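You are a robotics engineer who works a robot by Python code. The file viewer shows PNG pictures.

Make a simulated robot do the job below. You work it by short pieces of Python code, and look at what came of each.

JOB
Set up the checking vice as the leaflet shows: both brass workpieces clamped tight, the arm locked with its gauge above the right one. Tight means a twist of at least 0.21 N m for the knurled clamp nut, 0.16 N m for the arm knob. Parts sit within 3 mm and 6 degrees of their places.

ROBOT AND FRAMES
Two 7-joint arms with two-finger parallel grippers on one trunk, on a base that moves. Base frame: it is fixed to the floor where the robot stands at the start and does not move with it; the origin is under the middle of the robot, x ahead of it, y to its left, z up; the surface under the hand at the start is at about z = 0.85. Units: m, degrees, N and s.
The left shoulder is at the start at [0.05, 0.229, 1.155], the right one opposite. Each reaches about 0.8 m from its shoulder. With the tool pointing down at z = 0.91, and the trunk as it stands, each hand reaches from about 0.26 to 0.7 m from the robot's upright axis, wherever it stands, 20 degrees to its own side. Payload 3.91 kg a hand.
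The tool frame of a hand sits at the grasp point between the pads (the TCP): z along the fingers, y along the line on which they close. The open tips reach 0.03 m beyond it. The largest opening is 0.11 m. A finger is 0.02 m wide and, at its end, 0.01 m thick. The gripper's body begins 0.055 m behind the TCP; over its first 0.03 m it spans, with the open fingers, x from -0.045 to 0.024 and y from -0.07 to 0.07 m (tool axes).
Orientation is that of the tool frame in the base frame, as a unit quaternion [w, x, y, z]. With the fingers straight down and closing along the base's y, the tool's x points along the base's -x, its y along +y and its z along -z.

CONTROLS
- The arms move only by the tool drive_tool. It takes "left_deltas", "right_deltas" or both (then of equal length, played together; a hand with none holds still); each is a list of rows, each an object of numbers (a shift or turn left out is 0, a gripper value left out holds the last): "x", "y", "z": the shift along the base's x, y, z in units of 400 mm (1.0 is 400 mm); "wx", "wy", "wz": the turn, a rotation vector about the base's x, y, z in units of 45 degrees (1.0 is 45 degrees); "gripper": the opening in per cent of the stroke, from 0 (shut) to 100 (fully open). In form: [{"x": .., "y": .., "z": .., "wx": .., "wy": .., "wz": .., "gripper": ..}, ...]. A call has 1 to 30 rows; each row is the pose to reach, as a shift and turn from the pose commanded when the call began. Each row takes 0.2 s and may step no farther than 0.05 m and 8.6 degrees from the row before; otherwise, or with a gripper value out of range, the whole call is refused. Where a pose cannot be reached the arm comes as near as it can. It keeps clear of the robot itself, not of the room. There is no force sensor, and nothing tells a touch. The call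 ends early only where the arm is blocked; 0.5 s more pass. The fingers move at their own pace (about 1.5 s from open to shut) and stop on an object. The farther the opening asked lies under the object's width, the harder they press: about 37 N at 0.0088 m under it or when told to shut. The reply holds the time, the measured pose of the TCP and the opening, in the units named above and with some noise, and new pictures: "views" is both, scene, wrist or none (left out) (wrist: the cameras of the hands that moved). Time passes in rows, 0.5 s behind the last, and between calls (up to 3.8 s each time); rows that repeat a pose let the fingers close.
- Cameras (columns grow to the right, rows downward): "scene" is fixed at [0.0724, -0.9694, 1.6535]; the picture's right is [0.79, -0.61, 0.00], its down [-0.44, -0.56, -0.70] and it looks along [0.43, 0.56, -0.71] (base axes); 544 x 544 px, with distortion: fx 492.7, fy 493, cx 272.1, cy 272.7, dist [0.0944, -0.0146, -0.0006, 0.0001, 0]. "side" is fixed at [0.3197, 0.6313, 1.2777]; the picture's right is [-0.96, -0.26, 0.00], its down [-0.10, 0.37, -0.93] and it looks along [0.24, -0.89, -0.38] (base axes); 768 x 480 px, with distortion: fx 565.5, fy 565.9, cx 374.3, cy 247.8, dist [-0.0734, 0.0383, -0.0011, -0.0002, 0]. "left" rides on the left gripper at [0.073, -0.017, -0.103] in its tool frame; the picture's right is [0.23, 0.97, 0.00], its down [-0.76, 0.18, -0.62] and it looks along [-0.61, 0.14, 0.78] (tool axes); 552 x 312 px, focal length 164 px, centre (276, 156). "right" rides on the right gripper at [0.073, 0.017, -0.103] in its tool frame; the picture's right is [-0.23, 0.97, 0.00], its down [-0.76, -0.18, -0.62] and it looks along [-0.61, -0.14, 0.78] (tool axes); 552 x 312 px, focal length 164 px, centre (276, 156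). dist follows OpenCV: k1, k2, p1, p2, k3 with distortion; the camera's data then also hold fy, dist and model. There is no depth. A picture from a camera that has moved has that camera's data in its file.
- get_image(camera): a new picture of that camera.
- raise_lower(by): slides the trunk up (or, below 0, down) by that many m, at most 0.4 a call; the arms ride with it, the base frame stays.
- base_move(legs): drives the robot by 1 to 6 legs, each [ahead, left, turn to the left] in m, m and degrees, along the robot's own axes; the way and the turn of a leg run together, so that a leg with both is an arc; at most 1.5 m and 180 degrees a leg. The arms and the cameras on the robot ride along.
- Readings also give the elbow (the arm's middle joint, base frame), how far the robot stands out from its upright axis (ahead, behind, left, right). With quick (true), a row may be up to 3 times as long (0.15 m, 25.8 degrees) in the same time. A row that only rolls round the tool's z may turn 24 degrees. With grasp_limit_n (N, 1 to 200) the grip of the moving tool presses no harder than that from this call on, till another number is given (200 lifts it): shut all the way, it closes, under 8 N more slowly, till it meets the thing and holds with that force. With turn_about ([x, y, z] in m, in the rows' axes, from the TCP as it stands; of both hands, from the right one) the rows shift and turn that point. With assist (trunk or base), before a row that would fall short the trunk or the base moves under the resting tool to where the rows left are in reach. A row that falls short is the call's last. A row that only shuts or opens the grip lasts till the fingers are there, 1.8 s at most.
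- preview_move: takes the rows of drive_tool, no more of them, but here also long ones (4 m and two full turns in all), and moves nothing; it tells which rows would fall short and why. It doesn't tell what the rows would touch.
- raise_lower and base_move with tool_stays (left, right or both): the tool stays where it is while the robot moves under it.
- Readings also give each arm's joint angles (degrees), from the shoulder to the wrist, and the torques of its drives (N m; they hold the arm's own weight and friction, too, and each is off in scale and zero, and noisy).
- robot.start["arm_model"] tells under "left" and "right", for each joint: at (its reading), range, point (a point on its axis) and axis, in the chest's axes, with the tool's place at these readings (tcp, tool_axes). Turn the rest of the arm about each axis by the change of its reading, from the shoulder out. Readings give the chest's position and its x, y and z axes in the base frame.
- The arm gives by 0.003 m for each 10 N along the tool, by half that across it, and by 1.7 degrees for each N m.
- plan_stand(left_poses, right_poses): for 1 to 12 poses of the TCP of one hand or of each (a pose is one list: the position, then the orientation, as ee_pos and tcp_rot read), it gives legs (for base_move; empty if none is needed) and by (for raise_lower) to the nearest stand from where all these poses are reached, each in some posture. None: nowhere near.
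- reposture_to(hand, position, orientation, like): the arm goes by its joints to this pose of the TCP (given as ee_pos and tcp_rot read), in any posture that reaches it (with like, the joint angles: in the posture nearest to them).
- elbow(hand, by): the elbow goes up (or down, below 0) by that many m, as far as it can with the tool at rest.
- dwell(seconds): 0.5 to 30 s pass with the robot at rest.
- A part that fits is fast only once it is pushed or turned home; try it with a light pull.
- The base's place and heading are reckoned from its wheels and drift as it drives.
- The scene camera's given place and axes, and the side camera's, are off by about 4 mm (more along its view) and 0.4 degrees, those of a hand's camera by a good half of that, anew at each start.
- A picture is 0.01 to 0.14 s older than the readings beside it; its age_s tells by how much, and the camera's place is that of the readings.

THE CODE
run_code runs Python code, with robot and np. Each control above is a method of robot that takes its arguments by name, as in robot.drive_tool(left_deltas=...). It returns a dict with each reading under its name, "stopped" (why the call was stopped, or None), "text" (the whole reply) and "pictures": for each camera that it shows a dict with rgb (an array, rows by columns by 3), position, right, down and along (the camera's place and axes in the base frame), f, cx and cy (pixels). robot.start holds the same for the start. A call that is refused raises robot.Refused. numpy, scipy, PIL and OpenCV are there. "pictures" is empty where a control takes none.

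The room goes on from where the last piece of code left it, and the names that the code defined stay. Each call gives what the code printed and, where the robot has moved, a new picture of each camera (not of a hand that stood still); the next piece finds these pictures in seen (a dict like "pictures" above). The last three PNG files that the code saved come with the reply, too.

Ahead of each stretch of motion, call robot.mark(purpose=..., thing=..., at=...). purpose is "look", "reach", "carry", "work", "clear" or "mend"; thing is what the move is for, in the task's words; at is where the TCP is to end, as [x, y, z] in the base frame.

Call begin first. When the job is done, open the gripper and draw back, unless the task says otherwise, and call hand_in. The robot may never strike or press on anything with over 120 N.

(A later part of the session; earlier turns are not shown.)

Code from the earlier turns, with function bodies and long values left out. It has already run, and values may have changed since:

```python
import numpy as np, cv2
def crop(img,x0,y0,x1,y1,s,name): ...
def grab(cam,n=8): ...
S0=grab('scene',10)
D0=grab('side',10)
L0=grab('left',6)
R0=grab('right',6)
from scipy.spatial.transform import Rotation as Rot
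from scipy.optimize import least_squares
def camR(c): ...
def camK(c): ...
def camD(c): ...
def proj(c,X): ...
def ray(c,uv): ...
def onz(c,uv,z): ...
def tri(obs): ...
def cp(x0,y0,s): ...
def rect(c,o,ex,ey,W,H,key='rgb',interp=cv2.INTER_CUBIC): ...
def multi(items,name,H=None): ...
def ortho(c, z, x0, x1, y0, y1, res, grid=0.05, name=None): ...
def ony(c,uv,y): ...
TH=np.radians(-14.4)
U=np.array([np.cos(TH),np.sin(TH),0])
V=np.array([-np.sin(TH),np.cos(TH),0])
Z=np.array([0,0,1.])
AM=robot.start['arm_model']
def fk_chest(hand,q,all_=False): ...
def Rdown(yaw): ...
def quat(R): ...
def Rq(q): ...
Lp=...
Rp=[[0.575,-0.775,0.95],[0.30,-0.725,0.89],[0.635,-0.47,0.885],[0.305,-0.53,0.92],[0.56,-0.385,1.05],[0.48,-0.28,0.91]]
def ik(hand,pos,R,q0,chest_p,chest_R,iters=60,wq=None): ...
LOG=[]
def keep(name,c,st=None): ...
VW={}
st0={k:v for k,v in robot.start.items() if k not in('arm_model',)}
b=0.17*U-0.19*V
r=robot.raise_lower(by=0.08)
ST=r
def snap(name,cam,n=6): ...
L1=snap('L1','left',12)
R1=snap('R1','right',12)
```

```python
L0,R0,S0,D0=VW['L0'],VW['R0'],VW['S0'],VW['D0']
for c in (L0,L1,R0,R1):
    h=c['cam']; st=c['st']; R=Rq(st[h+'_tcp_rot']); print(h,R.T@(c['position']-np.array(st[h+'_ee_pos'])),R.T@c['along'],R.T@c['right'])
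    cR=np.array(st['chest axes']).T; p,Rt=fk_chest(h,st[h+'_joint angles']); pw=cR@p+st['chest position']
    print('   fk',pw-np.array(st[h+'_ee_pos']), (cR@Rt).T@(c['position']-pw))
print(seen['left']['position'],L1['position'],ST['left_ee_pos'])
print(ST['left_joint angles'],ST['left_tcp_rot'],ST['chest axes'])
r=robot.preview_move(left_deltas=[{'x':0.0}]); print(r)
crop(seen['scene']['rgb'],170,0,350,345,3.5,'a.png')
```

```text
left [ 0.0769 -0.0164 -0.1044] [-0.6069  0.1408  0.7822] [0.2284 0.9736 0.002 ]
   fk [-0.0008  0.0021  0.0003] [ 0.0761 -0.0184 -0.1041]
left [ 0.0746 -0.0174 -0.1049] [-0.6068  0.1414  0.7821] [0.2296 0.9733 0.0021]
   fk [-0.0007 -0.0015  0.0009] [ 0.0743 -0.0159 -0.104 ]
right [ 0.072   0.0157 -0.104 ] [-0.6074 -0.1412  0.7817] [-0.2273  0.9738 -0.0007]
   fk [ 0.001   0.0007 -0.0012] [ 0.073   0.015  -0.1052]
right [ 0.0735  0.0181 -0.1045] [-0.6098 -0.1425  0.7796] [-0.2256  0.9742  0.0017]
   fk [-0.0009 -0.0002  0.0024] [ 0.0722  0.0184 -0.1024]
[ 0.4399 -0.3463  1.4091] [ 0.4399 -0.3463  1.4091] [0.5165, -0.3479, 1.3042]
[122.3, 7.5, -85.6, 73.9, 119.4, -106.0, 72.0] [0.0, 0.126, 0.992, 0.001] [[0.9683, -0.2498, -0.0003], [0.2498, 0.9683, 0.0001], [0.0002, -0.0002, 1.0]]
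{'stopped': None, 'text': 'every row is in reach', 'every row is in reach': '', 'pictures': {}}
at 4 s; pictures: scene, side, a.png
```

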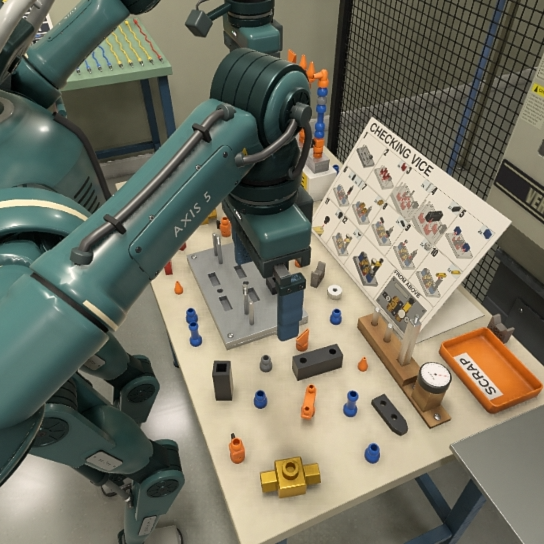

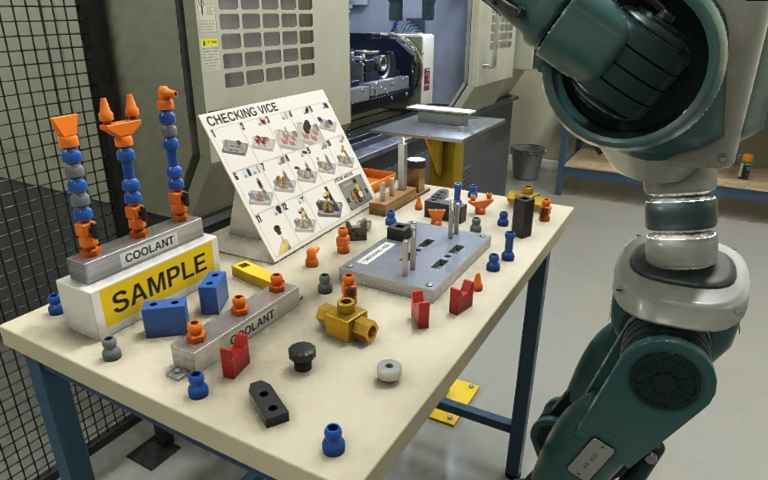

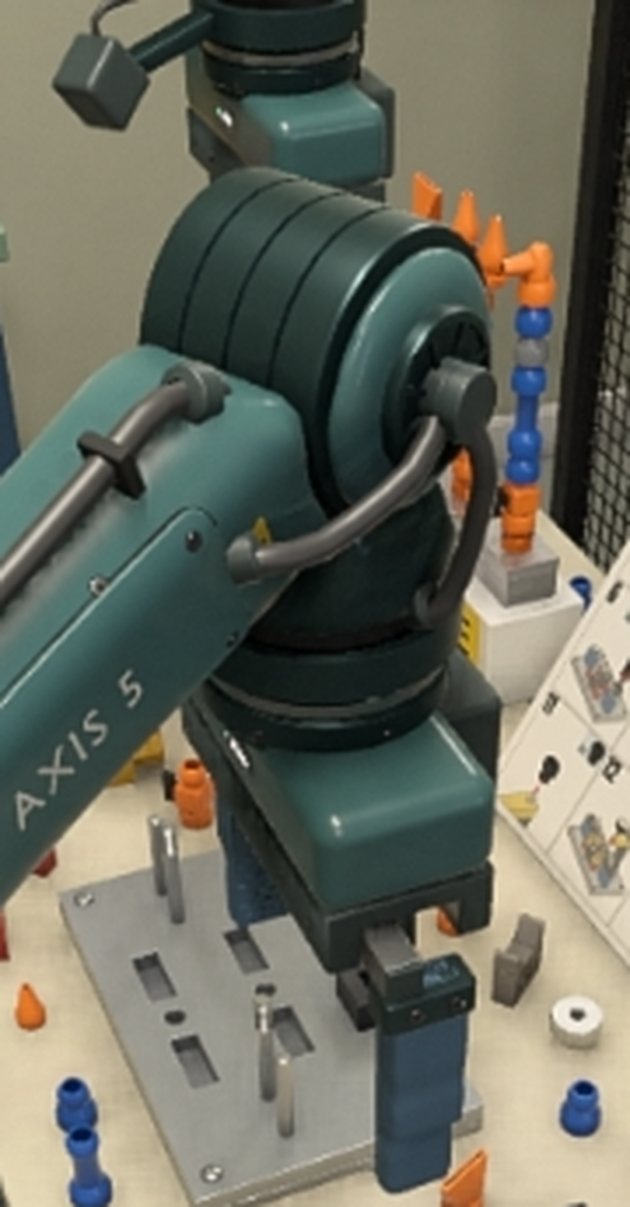

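```python
cs=cp(130,130,5); cd=cp(120,130,3); cr=cp(115,45,6); cl=cp(0,0,4)
obs={
'S0':{k:cs(*v) for k,v in dict(cFL=(285,628),cBL=(640,530),cBR=(888,930),cFR=(483,1072),sFL=(318,635),sBL=(623,550),sBR=(847,913),sFR=(503,1026),hF=(450,803),hB=(579,764),lpT=(423,520),lsT=(442,533),rsT=(575,775),rpT=(605,862),sock=(735,745),
   b1a=(641,165),b1b=(667,139),b2a=(697,232),b2b=(740,250),ar=(704,401),asq=(869,380),br1=(335,372),nut2=(1024,799),s1b=(240,241)).items()},
'D0':{k:cd(*v) for k,v in dict(cFL=(940,487),cBL=(657,412),cBR=(876,272),cFR=(1112,316),sFL=(929,463),sBL=(689,407),sFR=(1089,317),hF=(984,378),hB=(895,359),lpT=(855,330),lsT=(882,285),rsT=(995,208),rpT=(1011,221),sock=(843,287),
   b1a=(163,517),b1b=(99,523),b2a=(268,459),b2b=(285,435),asq=(375,404),br1=(679,514),nut1=(807,707),s1a=(457,833),s1b=(431,792),br2=(1223,170),slv=(1211,205),tFR=(1361,232)).items()},
'R0':{k:cr(*v) for k,v in dict(cFR=(895,352),cBR=(901,661),sFR=(921,382),sBR=(921,640),hF=(1185,431),hB=(1166,540),rpT=(948,546),rsT=(1014,568),sock=(1081,655),br2=(227,377),slv=(646,315),fa=(686,579),fb=(695,670),nut2=(976,765),tFR=(45,85)).items()},
'L0':{k:cl(*v) for k,v in dict(cFL=(848,214),cBR=(316,270),sFL=(811,232),sBR=(335,261),hF=(573,146),hB=(572,253),lpT=(730,329),lsT=(655,310),rsT=(248,122),rpT=(203,80),sock=(473,323),nut1=(1180,339),nut2=(421,423),br1=(1012,449),ar=(871,579),asq=(824,640),b2a=(968,678),b2b=(934,677),s1a=(1266,512),s1b=(1235,528),fb=(35,162),tFL=(1437,377)).items()}}
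c2=cp(180,290,4); obs['S0'].update({k:c2(*v) for k,v in dict(br2=(441,708),slv=(166,309),fa=(492,282),fb=(610,246)).items()})
c3=cp(320,50,6); obs['R0'].update({k:c3(*v) for k,v in dict(nut1=(771,270),br1=(535,511),s1a=(912,434),s1b=(848,477),tFL=(1243,121),sBL=(139,623)).items()})
def adj(c,d):
    c2=dict(c); R=camR(c); Rn=Rot.from_rotvec(d[3:6]).as_matrix()@R
    c2['position']=np.asarray(c['position'])+R.T@d[:3]; c2['right'],c2['down'],c2['along']=Rn; return c2
names=sorted({k for o in obs.values() for k in o}); cams=list(obs)
X0=np.array([tri([(VW[c],obs[c][k]) for c in cams if k in obs[c]])[0] for k in names])
sig={'S0':[.004,.004,.008,.007,.007,.007],'D0':[.004,.004,.008,.007,.007,.007],'R0':[.002]*3+[.004]*3,'L0':[.002]*3+[.004]*3}
def res(x):
    X=x[24:].reshape(-1,3); out=[]
    for i,c in enumerate(cams):
        cc=adj(VW[c],x[6*i:6*i+6]); ks=list(obs[c])
        out+= [((proj(cc,X[[names.index(k) for k in ks]])-np.array([obs[c][k] for k in ks]))/0.4).ravel(), x[6*i:6*i+6]/sig[c]]
    return np.concatenate(out)
s=least_squares(res,np.r_[np.zeros(24),X0.ravel()],loss='soft_l1',x_scale=0.001)
print(np.std(s.fun),s.x[:24].reshape(4,6))
TB=np.array([U,V,Z])
PT={k:x for k,x in zip(names,s.x[24:].reshape(-1,3))}
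for k in names: print(k,TB@PT[k])
ADJ0={c:s.x[6*i:6*i+6] for i,c in enumerate(cams)}
```

```text
0.6794693430303662 [[ 0.0006  0.001  -0.0025 -0.0118  0.0049 -0.0033]
 [ 0.007   0.0023  0.002  -0.0036 -0.0039 -0.0004]
 [ 0.0008 -0.0002 -0.002  -0.0003  0.0011  0.001 ]
 [-0.001   0.0011  0.0017  0.0018 -0.0012 -0.001 ]]
ar [0.7109 0.0223 0.8715]
asq [0.7962 0.0026 0.872 ]
b1a [0.7505 0.2026 0.8987]
b1b [0.7739 0.2215 0.8981]
b2a [0.7536 0.1293 0.8985]
b2b [0.7673 0.103  0.8986]
br1 [0.5339 0.0819 0.9024]
br2 [ 0.4655 -0.6243  0.9065]
cBL [ 0.6402 -0.0635  0.8753]
cBR [ 0.637  -0.3414  0.8764]
cFL [ 0.4602 -0.0595  0.8729]
cFR [ 0.4602 -0.3412  0.8758]
fa [ 0.5739 -0.4481  0.893 ]
fb [ 0.6336 -0.452   0.8927]
hB [ 0.5543 -0.2018  0.8766]
hF [ 0.4947 -0.2015  0.8766]
lpT [ 0.5262 -0.0882  0.9393]
lsT [ 0.5259 -0.1188  0.9558]
nut1 [0.427  0.1523 0.8703]
nut2 [ 0.7248 -0.2968  0.8734]
rpT [ 0.524  -0.3149  0.9403]
rsT [ 0.5246 -0.2845  0.9581]
s1a [0.5078 0.2848 0.8634]
s1b [0.5324 0.2704 0.864 ]
sBL [ 0.6263 -0.0762  0.8767]
sBR [ 0.6245 -0.3284  0.8778]
sFL [ 0.4742 -0.0753  0.8773]
sFR [ 0.4728 -0.3275  0.8785]
slv [ 0.4243 -0.4304  0.9353]
sock [ 0.612  -0.2412  0.9013]
tFL [0.3677 0.3346 0.848 ]
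tFR [ 0.3644 -0.6835  0.8546]
at 4 s; pictures: none, as the robot has not moved
```

```python
src = r'''
import numpy as np, cv2
from PIL import Image, ImageDraw
from scipy.spatial.transform import Rotation as Rot
from scipy.optimize import least_squares
from scipy.ndimage import map_coordinates
def Rz(d):
    a=np.radians(d);c,s=np.cos(a),np.sin(a); return np.array([[c,-s,0],[s,c,0],[0,0,1.]])
def Rx(d):
    a=np.radians(d);c,s=np.cos(a),np.sin(a); return np.array([[1.,0,0],[0,c,-s],[0,s,c]])
def Ry(d):
    a=np.radians(d);c,s=np.cos(a),np.sin(a); return np.array([[c,0,s],[0,1.,0],[-s,0,c]])
def rv(v):
    return cv2.Rodrigues(np.asarray(v,float))[0]
class M:
    """edges and convex solids, in mm"""
    def __init__(s): s.segs=[];s.circ=[];s.cyl=[];s.sol=[];s.R=np.eye(3);s.t=np.zeros(3)
    def seg(s,a,b): s.segs.append((a,b))
    def loop(s,pts):
        for i in range(len(pts)): s.segs.append((pts[i],pts[(i+1)%len(pts)]))
    def rectz(s,x,y,lx,ly,z): s.loop([(x-lx/2,y-ly/2,z),(x+lx/2,y-ly/2,z),(x+lx/2,y+ly/2,z),(x-lx/2,y+ly/2,z)])
    def prism(s,poly,h0,h1,ax='z',convex=None,edges=True,bottom=True):
        f={'z':lambda p,h:(p[0],p[1],h),'y':lambda p,h:(p[0],h,p[1]),'x':lambda p,h:(h,p[0],p[1])}[ax]
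        if edges:
            if bottom: s.loop([f(p,h0) for p in poly])
            s.loop([f(p,h1) for p in poly])
            for p in poly: s.seg(f(p,h0),f(p,h1))
        for c in (convex or [poly]): s.sol.append([f(p,h) for p in c for h in (h0,h1)])
    def box(s,x,y,lx,ly,z0,z1,**k): s.prism([(x-lx/2,y-ly/2),(x+lx/2,y-ly/2),(x+lx/2,y+ly/2),(x-lx/2,y+ly/2)],z0,z1,**k)
    def circle(s,c,r,ax=(0,0,1)): s.circ.append((c,ax,r))
    def cylinder(s,x,y,r,z0,z1,top=True,bot=True,side=True):
        if side: s.cyl.append(((x,y,z0),(x,y,z1),r))
        if top: s.circle((x,y,z1),r)
        if bot: s.circle((x,y,z0),r)
        s.sol.append(('cyl',x,y,r,z0,z1))
    def at(s,R,t): s.R=R; s.t=np.asarray(t,float); return s
    def counts(s,step):
        return ([max(2,int(np.linalg.norm(np.subtract(a,b))/step)) for a,b in s.segs],[max(16,int(6.28*r/step)) for c,a,r in s.circ],[max(2,int(np.linalg.norm(np.subtract(a,b))/step)) for a,b,r in s.cyl])
    def plan(s,step):
        c=s.counts(step)
        mk=lambda cc:(np.concatenate([np.full(n,i) for i,n in enumerate(cc)]).astype(int),np.concatenate([(np.arange(n)+.5)/n for n in cc]),np.concatenate([np.full(n,1./n) for n in cc])) if cc else None
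        return [mk(x) for x in c]
    def samples(s,o,pl):
        ol=s.R.T@(o-s.t);P=[];T=[];E=[]
        if pl[0] is not None:
            S=np.array(s.segs,float);i,f,w=pl[0];d=S[i,1]-S[i,0];P.append(S[i,0]+d*f[:,None]);T.append(d*w[:,None]);E.append(np.minimum(f,1-f)/w)
        if pl[1] is not None:
            C=np.array([c[0] for c in s.circ],float);A=np.array([c[1] for c in s.circ],float);r=np.array([c[2] for c in s.circ],float)
            e1=np.cross(A,[0.6,0.64,0.48]);e1/=np.linalg.norm(e1,axis=1,keepdims=True);e2=np.cross(A,e1)
            i,f,w=pl[1];cs,sn=np.cos(2*np.pi*f)[:,None],np.sin(2*np.pi*f)[:,None]
            P.append(C[i]+r[i,None]*(e1[i]*cs+e2[i]*sn));T.append(r[i,None]*(e2[i]*cs-e1[i]*sn)*2*np.pi*w[:,None]);E.append(np.full(len(i),99.))
        if pl[2] is not None:
            A=np.array([c[0] for c in s.cyl],float);B=np.array([c[1] for c in s.cyl],float);r=np.array([c[2] for c in s.cyl],float)
            ax=B-A;an=ax/np.linalg.norm(ax,axis=1,keepdims=True);w_=ol-A;w_-=an*np.sum(w_*an,1,keepdims=True);D=np.linalg.norm(w_,axis=1,keepdims=True);w_/=D
            k=np.clip(r[:,None]/D,0,0.999);n=np.cross(an,w_);i,f,w=pl[2]
            for sg in (1,-1):
                off=r[:,None]*(w_*k+sg*n*np.sqrt(1-k*k));P.append(A[i]+ax[i]*f[:,None]+off[i]);T.append(ax[i]*w[:,None]);E.append(np.minimum(f,1-f)/w)
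        return np.concatenate(P)@s.R.T+s.t,np.concatenate(T)@s.R.T,np.concatenate(E)
    def hides(s,o,P,tol=0.5):
        from scipy.spatial import ConvexHull
        ol=s.R.T@(o-s.t);D=(P-s.t)@s.R-ol;L=np.linalg.norm(D,axis=1);occ=np.zeros(len(P),bool)
        for so in s.sol:
            if isinstance(so[0],str):
                _,x,y,r,z0,z1=so;a=np.arange(32)*np.pi/16;A=np.r_[np.c_[np.cos(a),np.sin(a),0*a],[[0,0,1],[0,0,-1]]];b=np.r_[r*0.985+A[:32,0]*x+A[:32,1]*y,z1,-z0]
            else:
                try: e=ConvexHull(np.array(so,float)).equations
                except Exception: continue
                A=e[:,:3];b=-e[:,3]
            den=D@A.T;num=b-A@ol-0.02
            with np.errstate(divide='ignore',invalid='ignore'): t=num/den
            t0=np.max(np.where(den<0,t,0),1);t1=np.min(np.where(den>0,t,1),1)
            occ|=(np.minimum(t1,1)-np.maximum(t0,0))*L>tol
        return occ
class Cam:
    def __init__(s,o,R,f,fy,cx,cy,dist): s.o=o;s.R=R;s.f=f;s.fy=fy;s.cx=cx;s.cy=cy;s.dist=dist
    def proj(s,X):
        X=np.asarray(X,float);p=(X-s.o)@s.R.T;z=np.maximum(p[...,2],1e-3);x=p[...,0]/z;y=p[...,1]/z
        if s.dist is not None:
            k1,k2,p1,p2,k3=s.dist;r2=np.minimum(x*x+y*y,1.5);rad=1+k1*r2+k2*r2*r2
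            x,y=x*rad+2*p1*x*y+p2*(r2+2*x*x),y*rad+p1*(r2+2*y*y)+2*p2*x*y
        return np.stack([s.f*x+s.cx,s.fy*y+s.cy],-1)
    def ray(s,uv):
        n=cv2.undistortPoints(np.asarray(uv,float).reshape(-1,1,2),np.array([[s.f,0,s.cx],[0,s.fy,s.cy],[0,0,1.]]),np.zeros(5) if s.dist is None else s.dist).reshape(2)
        d=np.r_[n,1]@s.R; return d/np.linalg.norm(d)
    def onz(s,uv,z): d=s.ray(uv); return s.o+d*(z-s.o[2])/d[2]
'''
open('geo.py','w').write(src); exec(src)
# all in the table frame (u,v,z), mm
PAR={}; OBJ={}
def setp(pre,**k):
    for a,b in k.items(): PAR[pre+'.'+a]=float(b)
class G:
    def __init__(s,P,pre): s.P=P;s.pre=pre
    def __getattr__(s,k): return s.P.get(s.pre+'.'+k,0.0)
C6=['tx','ty','tz','rx','ry','rz']
def getcam(vn,P=None):
    P=PAR if P is None else P; c=VW[vn]
    if '_o' not in c: c['_o']=TB@np.asarray(c['position'])*1000; c['_R']=camR(c)@TB.T
    o,R=c['_o'],c['_R']
    d=np.array([P.get(c['cam']+'.'+k,0.)+P.get(vn+'.'+k,0.) for k in C6])
    df=P.get(c['cam']+'.df',0.)
    return Cam(o+R.T@d[:3],rv(np.radians(d[3:]))@R,c['f']+df,c.get('fy',c['f'])+df,c['cx']+P.get(c['cam']+'.dcx',0.),c['cy']+P.get(c['cam']+'.dcy',0.),np.array(c['dist']) if 'dist' in c else None)
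def toolT(st,h): return TB@Rq(st[h+'_tcp_rot']),TB@np.array(st[h+'_ee_pos'])*1000
def fingers_model(st,h,grow=1.5):
    m=M(); w=st[h+'_grip_width']*500
    for sg in (1,-1):
        m.sol.append([(x*(10+grow),sg*y,z) for x in (1,-1) for y,z in ((w-grow,30+grow),(w+10+grow,30+grow),(w-grow,-60),(w+20+grow,-60))])
        m.sol.append([(x*(14+grow),sg*y,z) for x in (1,-1) for y,z in ((w-grow,2),(w+16+grow,2),(w-grow,-60),(w+22+grow,-60))])
    m.sol.append([(x,y,z) for x in (-45,26) for y in (-70,70) for z in (-54,-130)])
    return m.at(*toolT(st,h))
def occluders(vn,objs,extra=()):
    c=VW[vn]; ms=[OBJ[o](PAR,vn) for o in list(objs)+list(extra)]
    if c['st'].get('left_ee_pos') is not None and not c.get('nofing'):
        ms+=[fingers_model(c['st'],h) for h in ('left','right')]
    return ms
def visible(vn,on,occ,step):
    cam=getcam(vn); m=OBJ[on](PAR,vn); pl=m.plan(step); P,T,E=m.samples(cam.o,pl)
    uv=cam.proj(P); H,W=VW[vn]['rgb'].shape[:2]
    ok=((P-cam.o)@cam.R[2]>10)&(uv[:,0]>2)&(uv[:,0]<W-3)&(uv[:,1]>2)&(uv[:,1]<H-3)
    for mm in occ: ok&=~mm.hides(cam.o,P)
    for (x0,y0,x1,y1) in VW[vn].get('mask',[]): ok&=~((uv[:,0]>x0)&(uv[:,0]<x1)&(uv[:,1]>y0)&(uv[:,1]<y1))
    t=cam.proj(P+T*0.5)-cam.proj(P-T*0.5); L=np.linalg.norm(t,axis=1)+1e-9
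    return pl,uv,t/L[:,None],L,E*L,ok
def match(vn,on,occ,rad,step,thr):
    pl,uv,t,L,E,ok=visible(vn,on,occ,step); ok&=E>0.8
    i=np.where(ok)[0]
    if len(i)==0: return None
    uv,t,L=uv[i],t[i],L[i]; n=np.c_[-t[:,1],t[:,0]]
    c=VW[vn]
    if '_g' not in c:
        f=c['f32']; Y=f@np.array([.3,.59,.11]); ch=[Y,0.45*(f[...,0]-Y),0.45*(f[...,2]-Y)]
        from scipy.ndimage import gaussian_filter, spline_filter
        c['_g']=[spline_filter(gaussian_filter(x,0.5),3) for x in ch]
    ss=np.arange(-rad-0.75,rad+0.76,0.25); pts=uv[:,None]+n[:,None]*ss[None,:,None]
    pr=np.stack([np.mean([map_coordinates(g,[pts[...,1]+k*t[:,1,None],pts[...,0]+k*t[:,0,None]],order=3,prefilter=False,mode='nearest') for k in (-.7,0,.7)],0) for g in c['_g']],-1)
    g=np.linalg.norm(pr[:,4:]-pr[:,:-4],axis=-1); sg=ss[2:-2]
    pk=(g[:,1:-1]>=g[:,:-2])&(g[:,1:-1]>g[:,2:]); sc=np.where(pk,np.sqrt(g[:,1:-1])*np.exp(-0.5*(sg[1:-1]/rad)**2),0)
    j=sc.argmax(1)+1; r=np.arange(len(j)); a,b,cc=g[r,j-1],g[r,j],g[r,j+1]
    d=sg[j]+0.25*0.5*(a-cc)/np.minimum(a-2*b+cc,-1e-6); good=(sc.max(1)>0)&(b>thr)
    w=np.sqrt(np.minimum(L,1.5)/1.5)*np.minimum(b/25,1)
    return dict(v=vn,o=on,pl=pl,i=i[good],q=(uv+n*d[:,None])[good],n=n[good],w=w[good])
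def fit(pairs,free,rads=(3,2,1.2),step=1.2,thr=5,extra=(),sig=0.5,quiet=False,extra_res=None):
    """pairs: {view:[objects]}, free: {param:(prior sigma[,prior mean])}"""
    ks=list(free); mu=np.array([free[k][1] if isinstance(free[k],tuple) else PAR.get(k,0.) for k in ks]); sg=np.array([free[k][0] if isinstance(free[k],tuple) else free[k] for k in ks],float)
    class Spy(dict):
        def get(s,k,d=None): s.used.add(k); return dict.get(s,k,d)
    for rad in rads:
        ms=[]
        for vn,os_ in pairs.items():
            occ=occluders(vn,os_,extra)
            ms+=[m for m in (match(vn,on,occ,rad,step,thr) for on in os_) if m and len(m['i'])]
        def rs(m,P):
            cam=getcam(m['v'],P); X=OBJ[m['o']](P,m['v']).samples(cam.o,m['pl'])[0][m['i']]
            return np.sum((cam.proj(X)-m['q'])*m['n'],1)
        for m in ms:
            sp=Spy(PAR); sp.used=set(); rs(m,sp); m['dep']=[j for j,k in enumerate(ks) if k in sp.used]
        for it in range(3):
            x=np.array([PAR.get(k,0.) for k in ks]); Hs=np.diag(1/sg**2); gr=(x-mu)/sg**2
            for m in ms:
                r0=rs(m,PAR); m['r']=r0
                if not m['dep']: continue
                J=np.zeros((len(r0),len(m['dep'])))
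                for a,j in enumerate(m['dep']):
                    k=ks[j]; PAR[k]=x[j]+0.01; J[:,a]=(rs(m,PAR)-r0)/0.01; PAR[k]=x[j]
                w=m['w']**2/sig**2/(1+(r0/(0.35*rad))**2)
                Hs[np.ix_(m['dep'],m['dep'])]+=J.T@(J*w[:,None]); gr[m['dep']]+=J.T@(w*r0)
            if extra_res:
                r0=extra_res(PAR); J=np.zeros((len(r0),len(ks)))
                for j,k in enumerate(ks):
                    PAR[k]=x[j]+0.01; J[:,j]=(extra_res(PAR)-r0)/0.01; PAR[k]=x[j]
                Hs+=J.T@J; gr+=J.T@r0
            dx=-np.linalg.solve(Hs,gr)
            for j,k in enumerate(ks): PAR[k]=x[j]+dx[j]
    sd=np.sqrt(np.diag(np.linalg.inv(Hs)))
    if not quiet:
        print(' '.join('%s/%s n%d e%.2f'%(m['v'],m['o'],len(m['i']),1.48*np.median(np.abs(rs(m,PAR)))) for m in ms))
        last=None;line=''
        for k,e in zip(ks,sd):
            pre,nm=k.split('.')
            if pre!=last: line+='\n'+pre+': '; last=pre
            line+='%s=%.2f(%.2f) '%(nm,PAR[k],e)
        print(line[1:])
    return dict(zip(ks,sd))
def ovl(vn,objs,box=None,s=None,extra=(),pad=10,size=700,draw=True):
    occ=occluders(vn,objs,extra); pts=[]
    for on in objs:
        pl,uv,t,L,E,ok=visible(vn,on,occ,0.8); pts.append(uv[ok])
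    pts=np.concatenate(pts) if pts else np.zeros((0,2)); img=VW[vn]['rgb']; H,W=img.shape[:2]
    if box is None:
        if len(pts)==0: box=(0,0,W,H)
        else: box=(max(0,int(pts[:,0].min()-pad)),max(0,int(pts[:,1].min()-pad)),min(W,int(pts[:,0].max()+pad)),min(H,int(pts[:,1].max()+pad)))
    x0,y0,x1,y1=box; s=s or max(1,int(size/max(x1-x0,y1-y0)))
    im=Image.fromarray(img[y0:y1,x0:x1]).resize((int((x1-x0)*s),int((y1-y0)*s)),Image.BICUBIC); d=ImageDraw.Draw(im)
    if draw:
        for u,v in pts:
            x,y=(u-x0+.5)*s-.5,(v-y0+.5)*s-.5; d.rectangle([x-.5,y-.5,x+.5,y+.5],fill=(0,255,0))
    d.text((2,2),'%s %s x%s'%(vn,tuple(box[:2]),s),fill=(255,0,255))
    return im
def sheet(ims,name,W=1600):
    x=y=h=0;pos=[]
    for i in ims:
        if x+i.width>W and x>0: x=0;y+=h+3;h=0
        pos.append((x,y));x+=i.width+3;h=max(h,i.height)
    o=Image.new('RGB',(max(p[0]+i.width for p,i in zip(pos,ims)),y+h))
    for p,i in zip(pos,ims): o.paste(i,p)
    o.save(name)
# plate frame: origin on the top face, midway between the two dowel holes; x = away from the robot, y = left
def plateT(P):
    p=G(P,'pl'); return Rz(p.a)@Ry(p.ty)@Rx(p.tx),np.array([p.u,p.v,p.z])
def m_plate(P,vn):
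    p=G(P,'pl'); m=M()
    m.box(p.cx,0,p.lx,p.ly,-p.h,0,bottom=False)
    for sx in (1,-1):
        m.circle((sx*p.hx,0,0),p.hr)
        for sy in (1,-1): m.rectz(sx*p.px,sy*p.py,p.pw,p.pl,0)
    for sy in (1,-1):
        m.cylinder(0,sy*p.sy,p.sr,0,p.sh,top=False); m.cylinder(0,sy*p.qy,p.qr,0,p.qh,top=False)
    m.box(p.kx,p.ky,p.kw,p.kw,0,p.kh); m.rectz(p.kx,p.ky,p.kq,p.kq,p.kh)
    return m.at(*plateT(P))
OBJ['plate']=m_plate
setp('pl',u=524.5,v=-201.6,z=876,a=0,cx=25,lx=180,ly=280,h=22,hx=30,hr=4.5,px=30,py=40,pw=15,pl=42,sy=83,sr=4,sh=82,qy=113,qr=4,qh=64,kx=87.5,ky=-40,kw=38,kh=25,kq=15)
for c,nm in (('S0','scene'),('D0','side'),('R0','R0'),('L0','L0')):
    d=ADJ0[c]; setp(nm,**dict(zip(C6,np.r_[d[:3]*1000,np.degrees(d[3:])])))
sheet([ovl(v,['plate'],size=780) for v in ('S0','D0','L0','R0')],'a.png')
sheet([ovl(v,['plate'],size=780) for v in ('L1','R1')],'b.png')
```

```text
at 4 s; pictures: a.png, b.png
```

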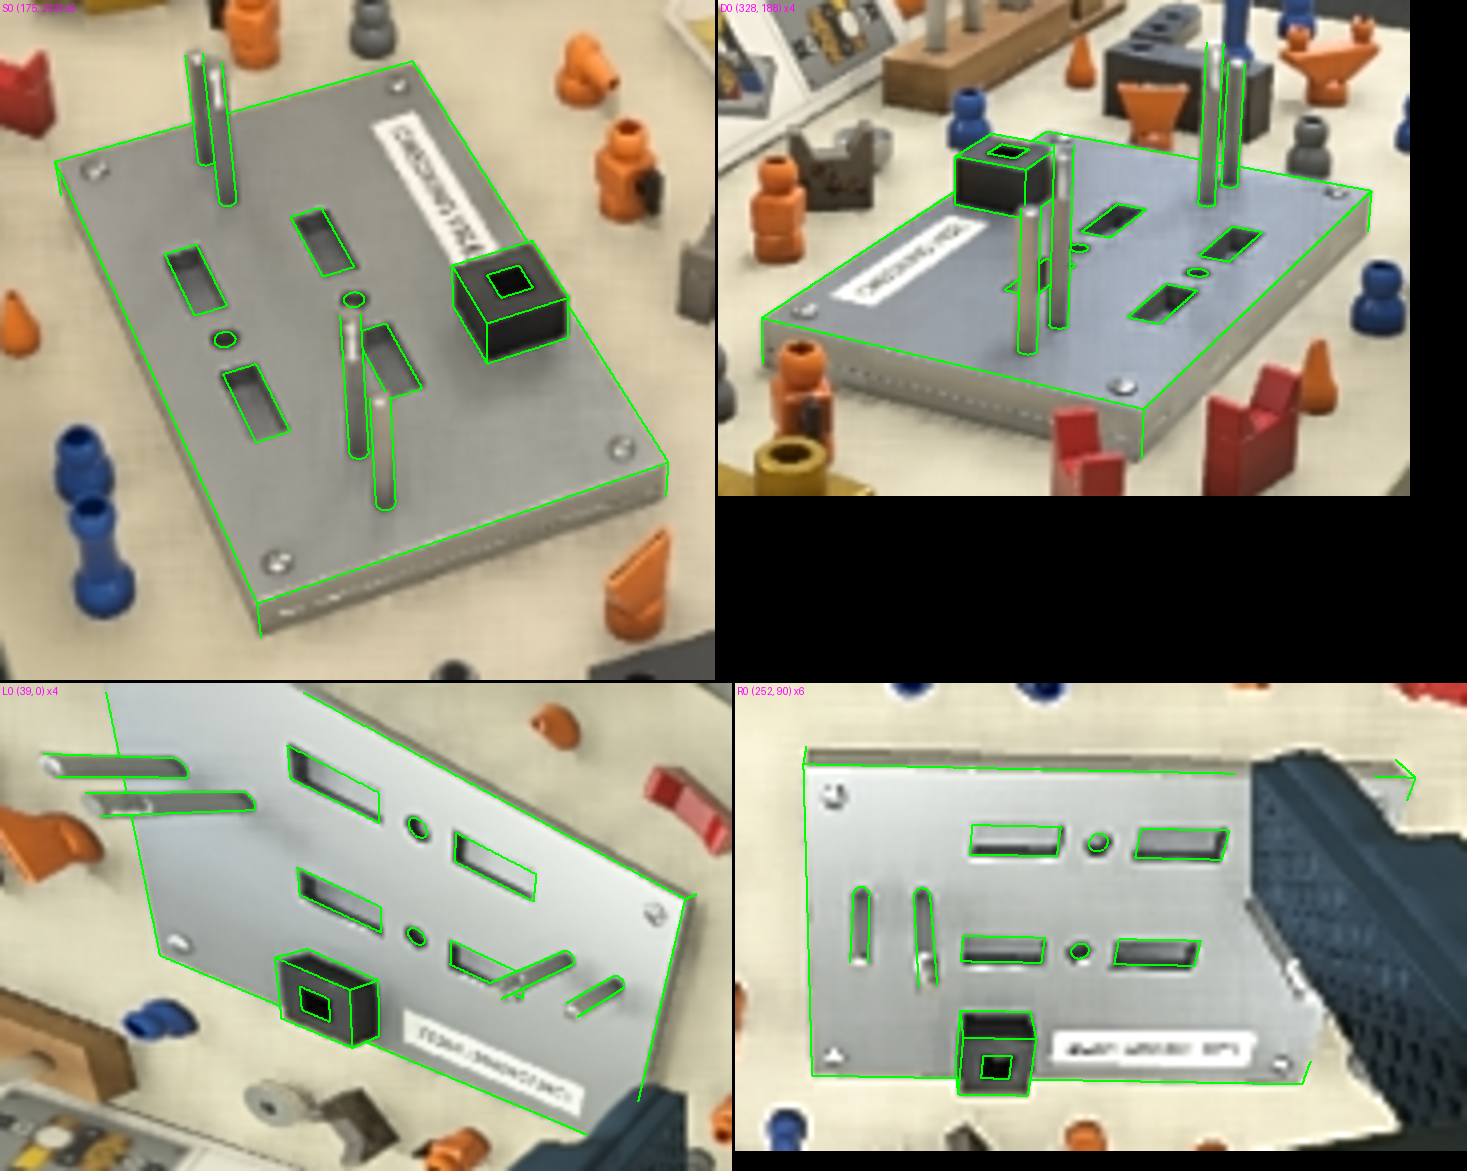

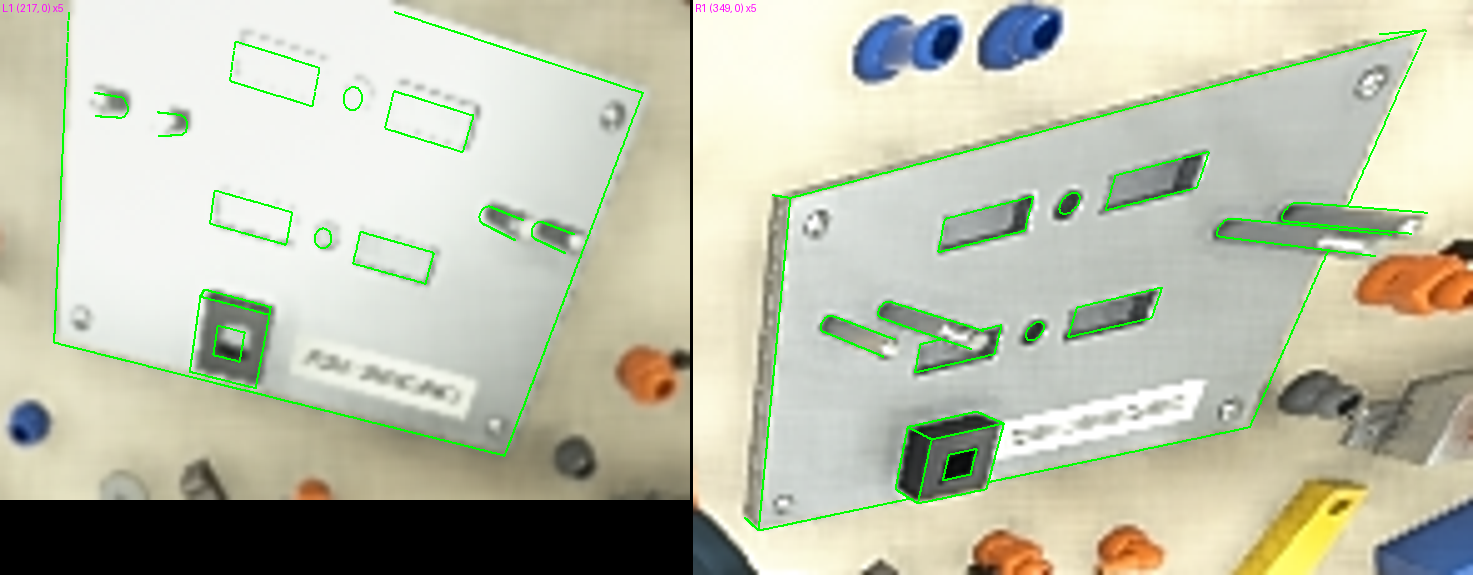

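```python
def poseT(P,n,vn=None):
    """pose of part n in view vn: on the table/plate by its own parameters, or in a hand"""
    held=VW[vn].get('held',{}) if vn else {}
    if n in held:
        h,pre=held[n]; R,t=toolpose(vn,h,P); p=G(P,pre)
        return R@Ry(p.ty)@Rx(p.tx)@np.diag([-1.,1,-1])@Rz(p.a), t+R@np.array([p.x,p.y,p.z])
    pre=VW[vn].get('where',{}).get(n,n) if vn else n
    p=G(P,pre); return Rz(p.a)@Ry(p.ty)@Rx(p.tx),np.array([p.u,p.v,P.get('tb.z',0.)+p.z])
def m_V(n):
    def f(P,vn):
        p=G(P,'V'); m=M(); L,H,b,hb,c=p.L/2,p.H,p.b/2,p.hb,p.c/2
        poly=[(-L,0),(L,0),(L,H),(c,H),(b,hb),(-b,hb),(-c,H),(-L,H)]
        m.prism(poly,-p.T/2,p.T/2,ax='y',convex=[[(-L,0),(L,0),(L,hb),(-L,hb)],[(L,hb),(L,H),(c,H),(b,hb)],[(-L,hb),(-L,H),(-c,H),(-b,hb)]])
        return m.at(*poseT(P,n,vn))
    return f
def m_block(n,typ):
    def f(P,vn):
        p=G(P,typ); m=M(); m.box(p.cx,0,p.L,p.T,0,p.H)
        for s in (1,-1): m.circle((s*p.d,0,p.H),p.r)
        return m.at(*poseT(P,n,vn))
    return f
def m_sleeve(P,vn):
    p=G(P,'SL'); m=M(); m.box(0,0,p.w,p.w,0,p.H); m.rectz(0,0,p.q,p.q,p.H); return m.at(*poseT(P,'slv',vn))
def m_arm(P,vn):
    p=G(P,'AR'); m=M()   # origin at the square hole, +x toward the gauge hole
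    m.prism([(-p.x0,-p.w0/2),(p.x1,-p.w0/2),(p.x2,-p.w1/2),(p.x2,p.w1/2),(p.x1,p.w0/2),(-p.x0,p.w0/2)],0,p.H)
    m.segs=[s for s in m.segs if not (s[0][0]==p.x1 and s[1][0]==p.x1)]
    m.rectz(0,0,p.q,p.q,p.H); m.circle((p.d,0,p.H),p.r); return m.at(*poseT(P,'arm',vn))
def m_strap(n):
    def f(P,vn):
        p=G(P,'STR'); m=M()  # origin at the stud hole, +x toward the nose
        m.prism([(-p.x0,-p.w0/2),(p.x1,-p.w0/2),(p.x2,-p.w1/2),(p.x2,p.w1/2),(p.x1,p.w0/2),(-p.x0,p.w0/2)],0,p.H)
        m.circle((0,0,p.H),p.r); m.circle((-p.d,0,p.H),p.r2); return m.at(*poseT(P,n,vn))
    return f
def m_nut(n):
    def f(P,vn):
        p=G(P,'NUT'); m=M(); m.cylinder(0,0,p.R,p.h0,p.H); m.circle((0,0,p.H),p.r); return m.at(*poseT(P,n,vn))
    return f
def m_brass(n):
    def f(P,vn):
        p=G(P,'BR'); m=M(); m.box(0,0,p.L,p.W,0,p.H); m.cylinder(0,0,p.R,p.H,p.Hb); m.circle((0,0,p.Hb),p.r)
        hx=[(p.hr*np.cos(a),p.hz+p.hr*np.sin(a)) for a in np.arange(6)*np.pi/3]
        m.prism(hx,p.L/2,p.E,ax='x'); m.prism(hx,-p.E,-p.L/2,ax='x'); return m.at(*poseT(P,n,vn))
    return f
def m_knob(P,vn):
    p=G(P,'KN'); m=M(); m.cylinder(0,0,p.r,0,p.h0,top=False); m.cylinder(0,0,p.R,p.h0,p.h1,top=False); return m.at(*poseT(P,'knob',vn))
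for n in ('V1','V2','V3','V4'): OBJ[n]=m_V(n)
OBJ.update(b1=m_block('b1','BL'),b2=m_block('b2','BL'),fen=m_block('fen','FE'),slv=m_sleeve,arm=m_arm,s1=m_strap('s1'),s2=m_strap('s2'),n1=m_nut('n1'),n2=m_nut('n2'),w1=m_brass('w1'),w2=m_brass('w2'),knob=m_knob)
setp('tb',z=853)
setp('V',L=40,T=14,H=40,b=15,hb=26,c=31); setp('BL',L=55,T=25,H=46,d=15,r=4.5); setp('FE',L=85,T=25,H=40,d=30,r=4.5); setp('SL',w=27,H=82,q=16)
setp('AR',x0=14,x1=25,x2=98,w0=28,w1=22,H=19,q=15,d=87.5,r=4.5); setp('STR',x0=42,x1=15,x2=30,w0=25,w1=13,H=11,r=4.5,r2=4.5,d=30)
setp('NUT',R=14,h0=3,H=18,r=4); setp('BR',L=40,W=36,H=36,R=11,Hb=50,r=6.5,hr=15,hz=18,E=41); setp('KN',r=11,h0=16,R=17,h1=28)
T_=lambda k:TB@PT[k]*1000
def two(n,a,b,mid=True):
    A,B=T_(a),T_(b); c=(A+B)/2 if mid else A; setp(n,u=c[0],v=c[1],a=np.degrees(np.arctan2(*(B-A)[1::-1])))
two('b1','b1a','b1b');two('b2','b2a','b2b');two('fen','fa','fb');two('arm','asq','ar',False);two('s1','s1b','s1a',False);PAR['s1.a']+=180
for n,k in (('n1','nut1'),('n2','nut2'),('w1','br1'),('w2','br2'),('slv','slv')): setp(n,u=T_(k)[0],v=T_(k)[1])
cS,cD,cR0,cL0=[getcam(v) for v in ('S0','D0','R0','L0')]
def ang(A,B): return np.degrees(np.arctan2(B[1]-A[1],B[0]-A[0]))
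A,B=cS.onz(c2(857,508),864),cS.onz(c2(812,453),864); setp('s2',u=A[0],v=A[1],a=ang(B,A))
def Vinit(n,cam,a,b,z=853,side=1):
    A,B=cam.onz(a,z),cam.onz(b,z); an=ang(A,B); c=(A+B)/2+side*7*np.array([-np.sin(np.radians(an)),np.cos(np.radians(an)),0]); setp(n,u=c[0],v=c[1],a=an)
Vinit('V1',cD,cd(1008,554),cd(1057,527)); Vinit('V3',cD,cd(338,745),cd(388,702)); Vinit('V2',cD,cd(876,562),cd(896,596),side=1)
A=cD.onz(cd(549,712),853); setp('knob',u=A[0],v=A[1])
setp('w1',a=ang(cS.onz(cs(312,478),853),cS.onz(cs(390,470),853))); setp('w2',a=ang(cS.onz(c2(397,830),853),cS.onz(c2(503,815),853))); setp('slv',a=ang(cS.onz(c2(143,440),853),cS.onz(c2(208,440),853)))
for n in 'V1 V2 V3 b1 b2 fen slv arm s1 s2 n1 n2 w1 w2 knob'.split(): print(n,[round(PAR.get(n+'.'+k,0),1) for k in 'uva'])
LEFT='V1 V2 V3 b1 b2 arm s1 n1 w1 knob'.split(); RIGHT='fen slv s2 n2 w2'.split()
ovl('D0',LEFT,s=4).save('a.png'); ovl('S0',LEFT,s=7).save('b.png'); ovl('S0',RIGHT,s=5).save('c.png')
```

```text
V1 [415.0, -65.5, -106.1]
V2 [452.7, 5.7, 132.2]
V3 [606.5, 236.5, -84.9]
b1 [762.2, 212.1, 39.1]
b2 [760.4, 116.1, -62.6]
fen [603.7, -450.1, -3.7]
slv [424.3, -430.4, -23.9]
arm [796.2, 2.6, 167.0]
s1 [532.4, 270.4, 329.6]
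s2 [677.7, -599.1, -83.9]
n1 [427.0, 152.3, 0]
n2 [724.8, -296.8, 0]
w1 [533.9, 81.9, -14.2]
w2 [465.5, -624.3, -15.8]
knob [535.0, 188.7, 0]
at 4 s; pictures: a.png, b.png, c.png
```

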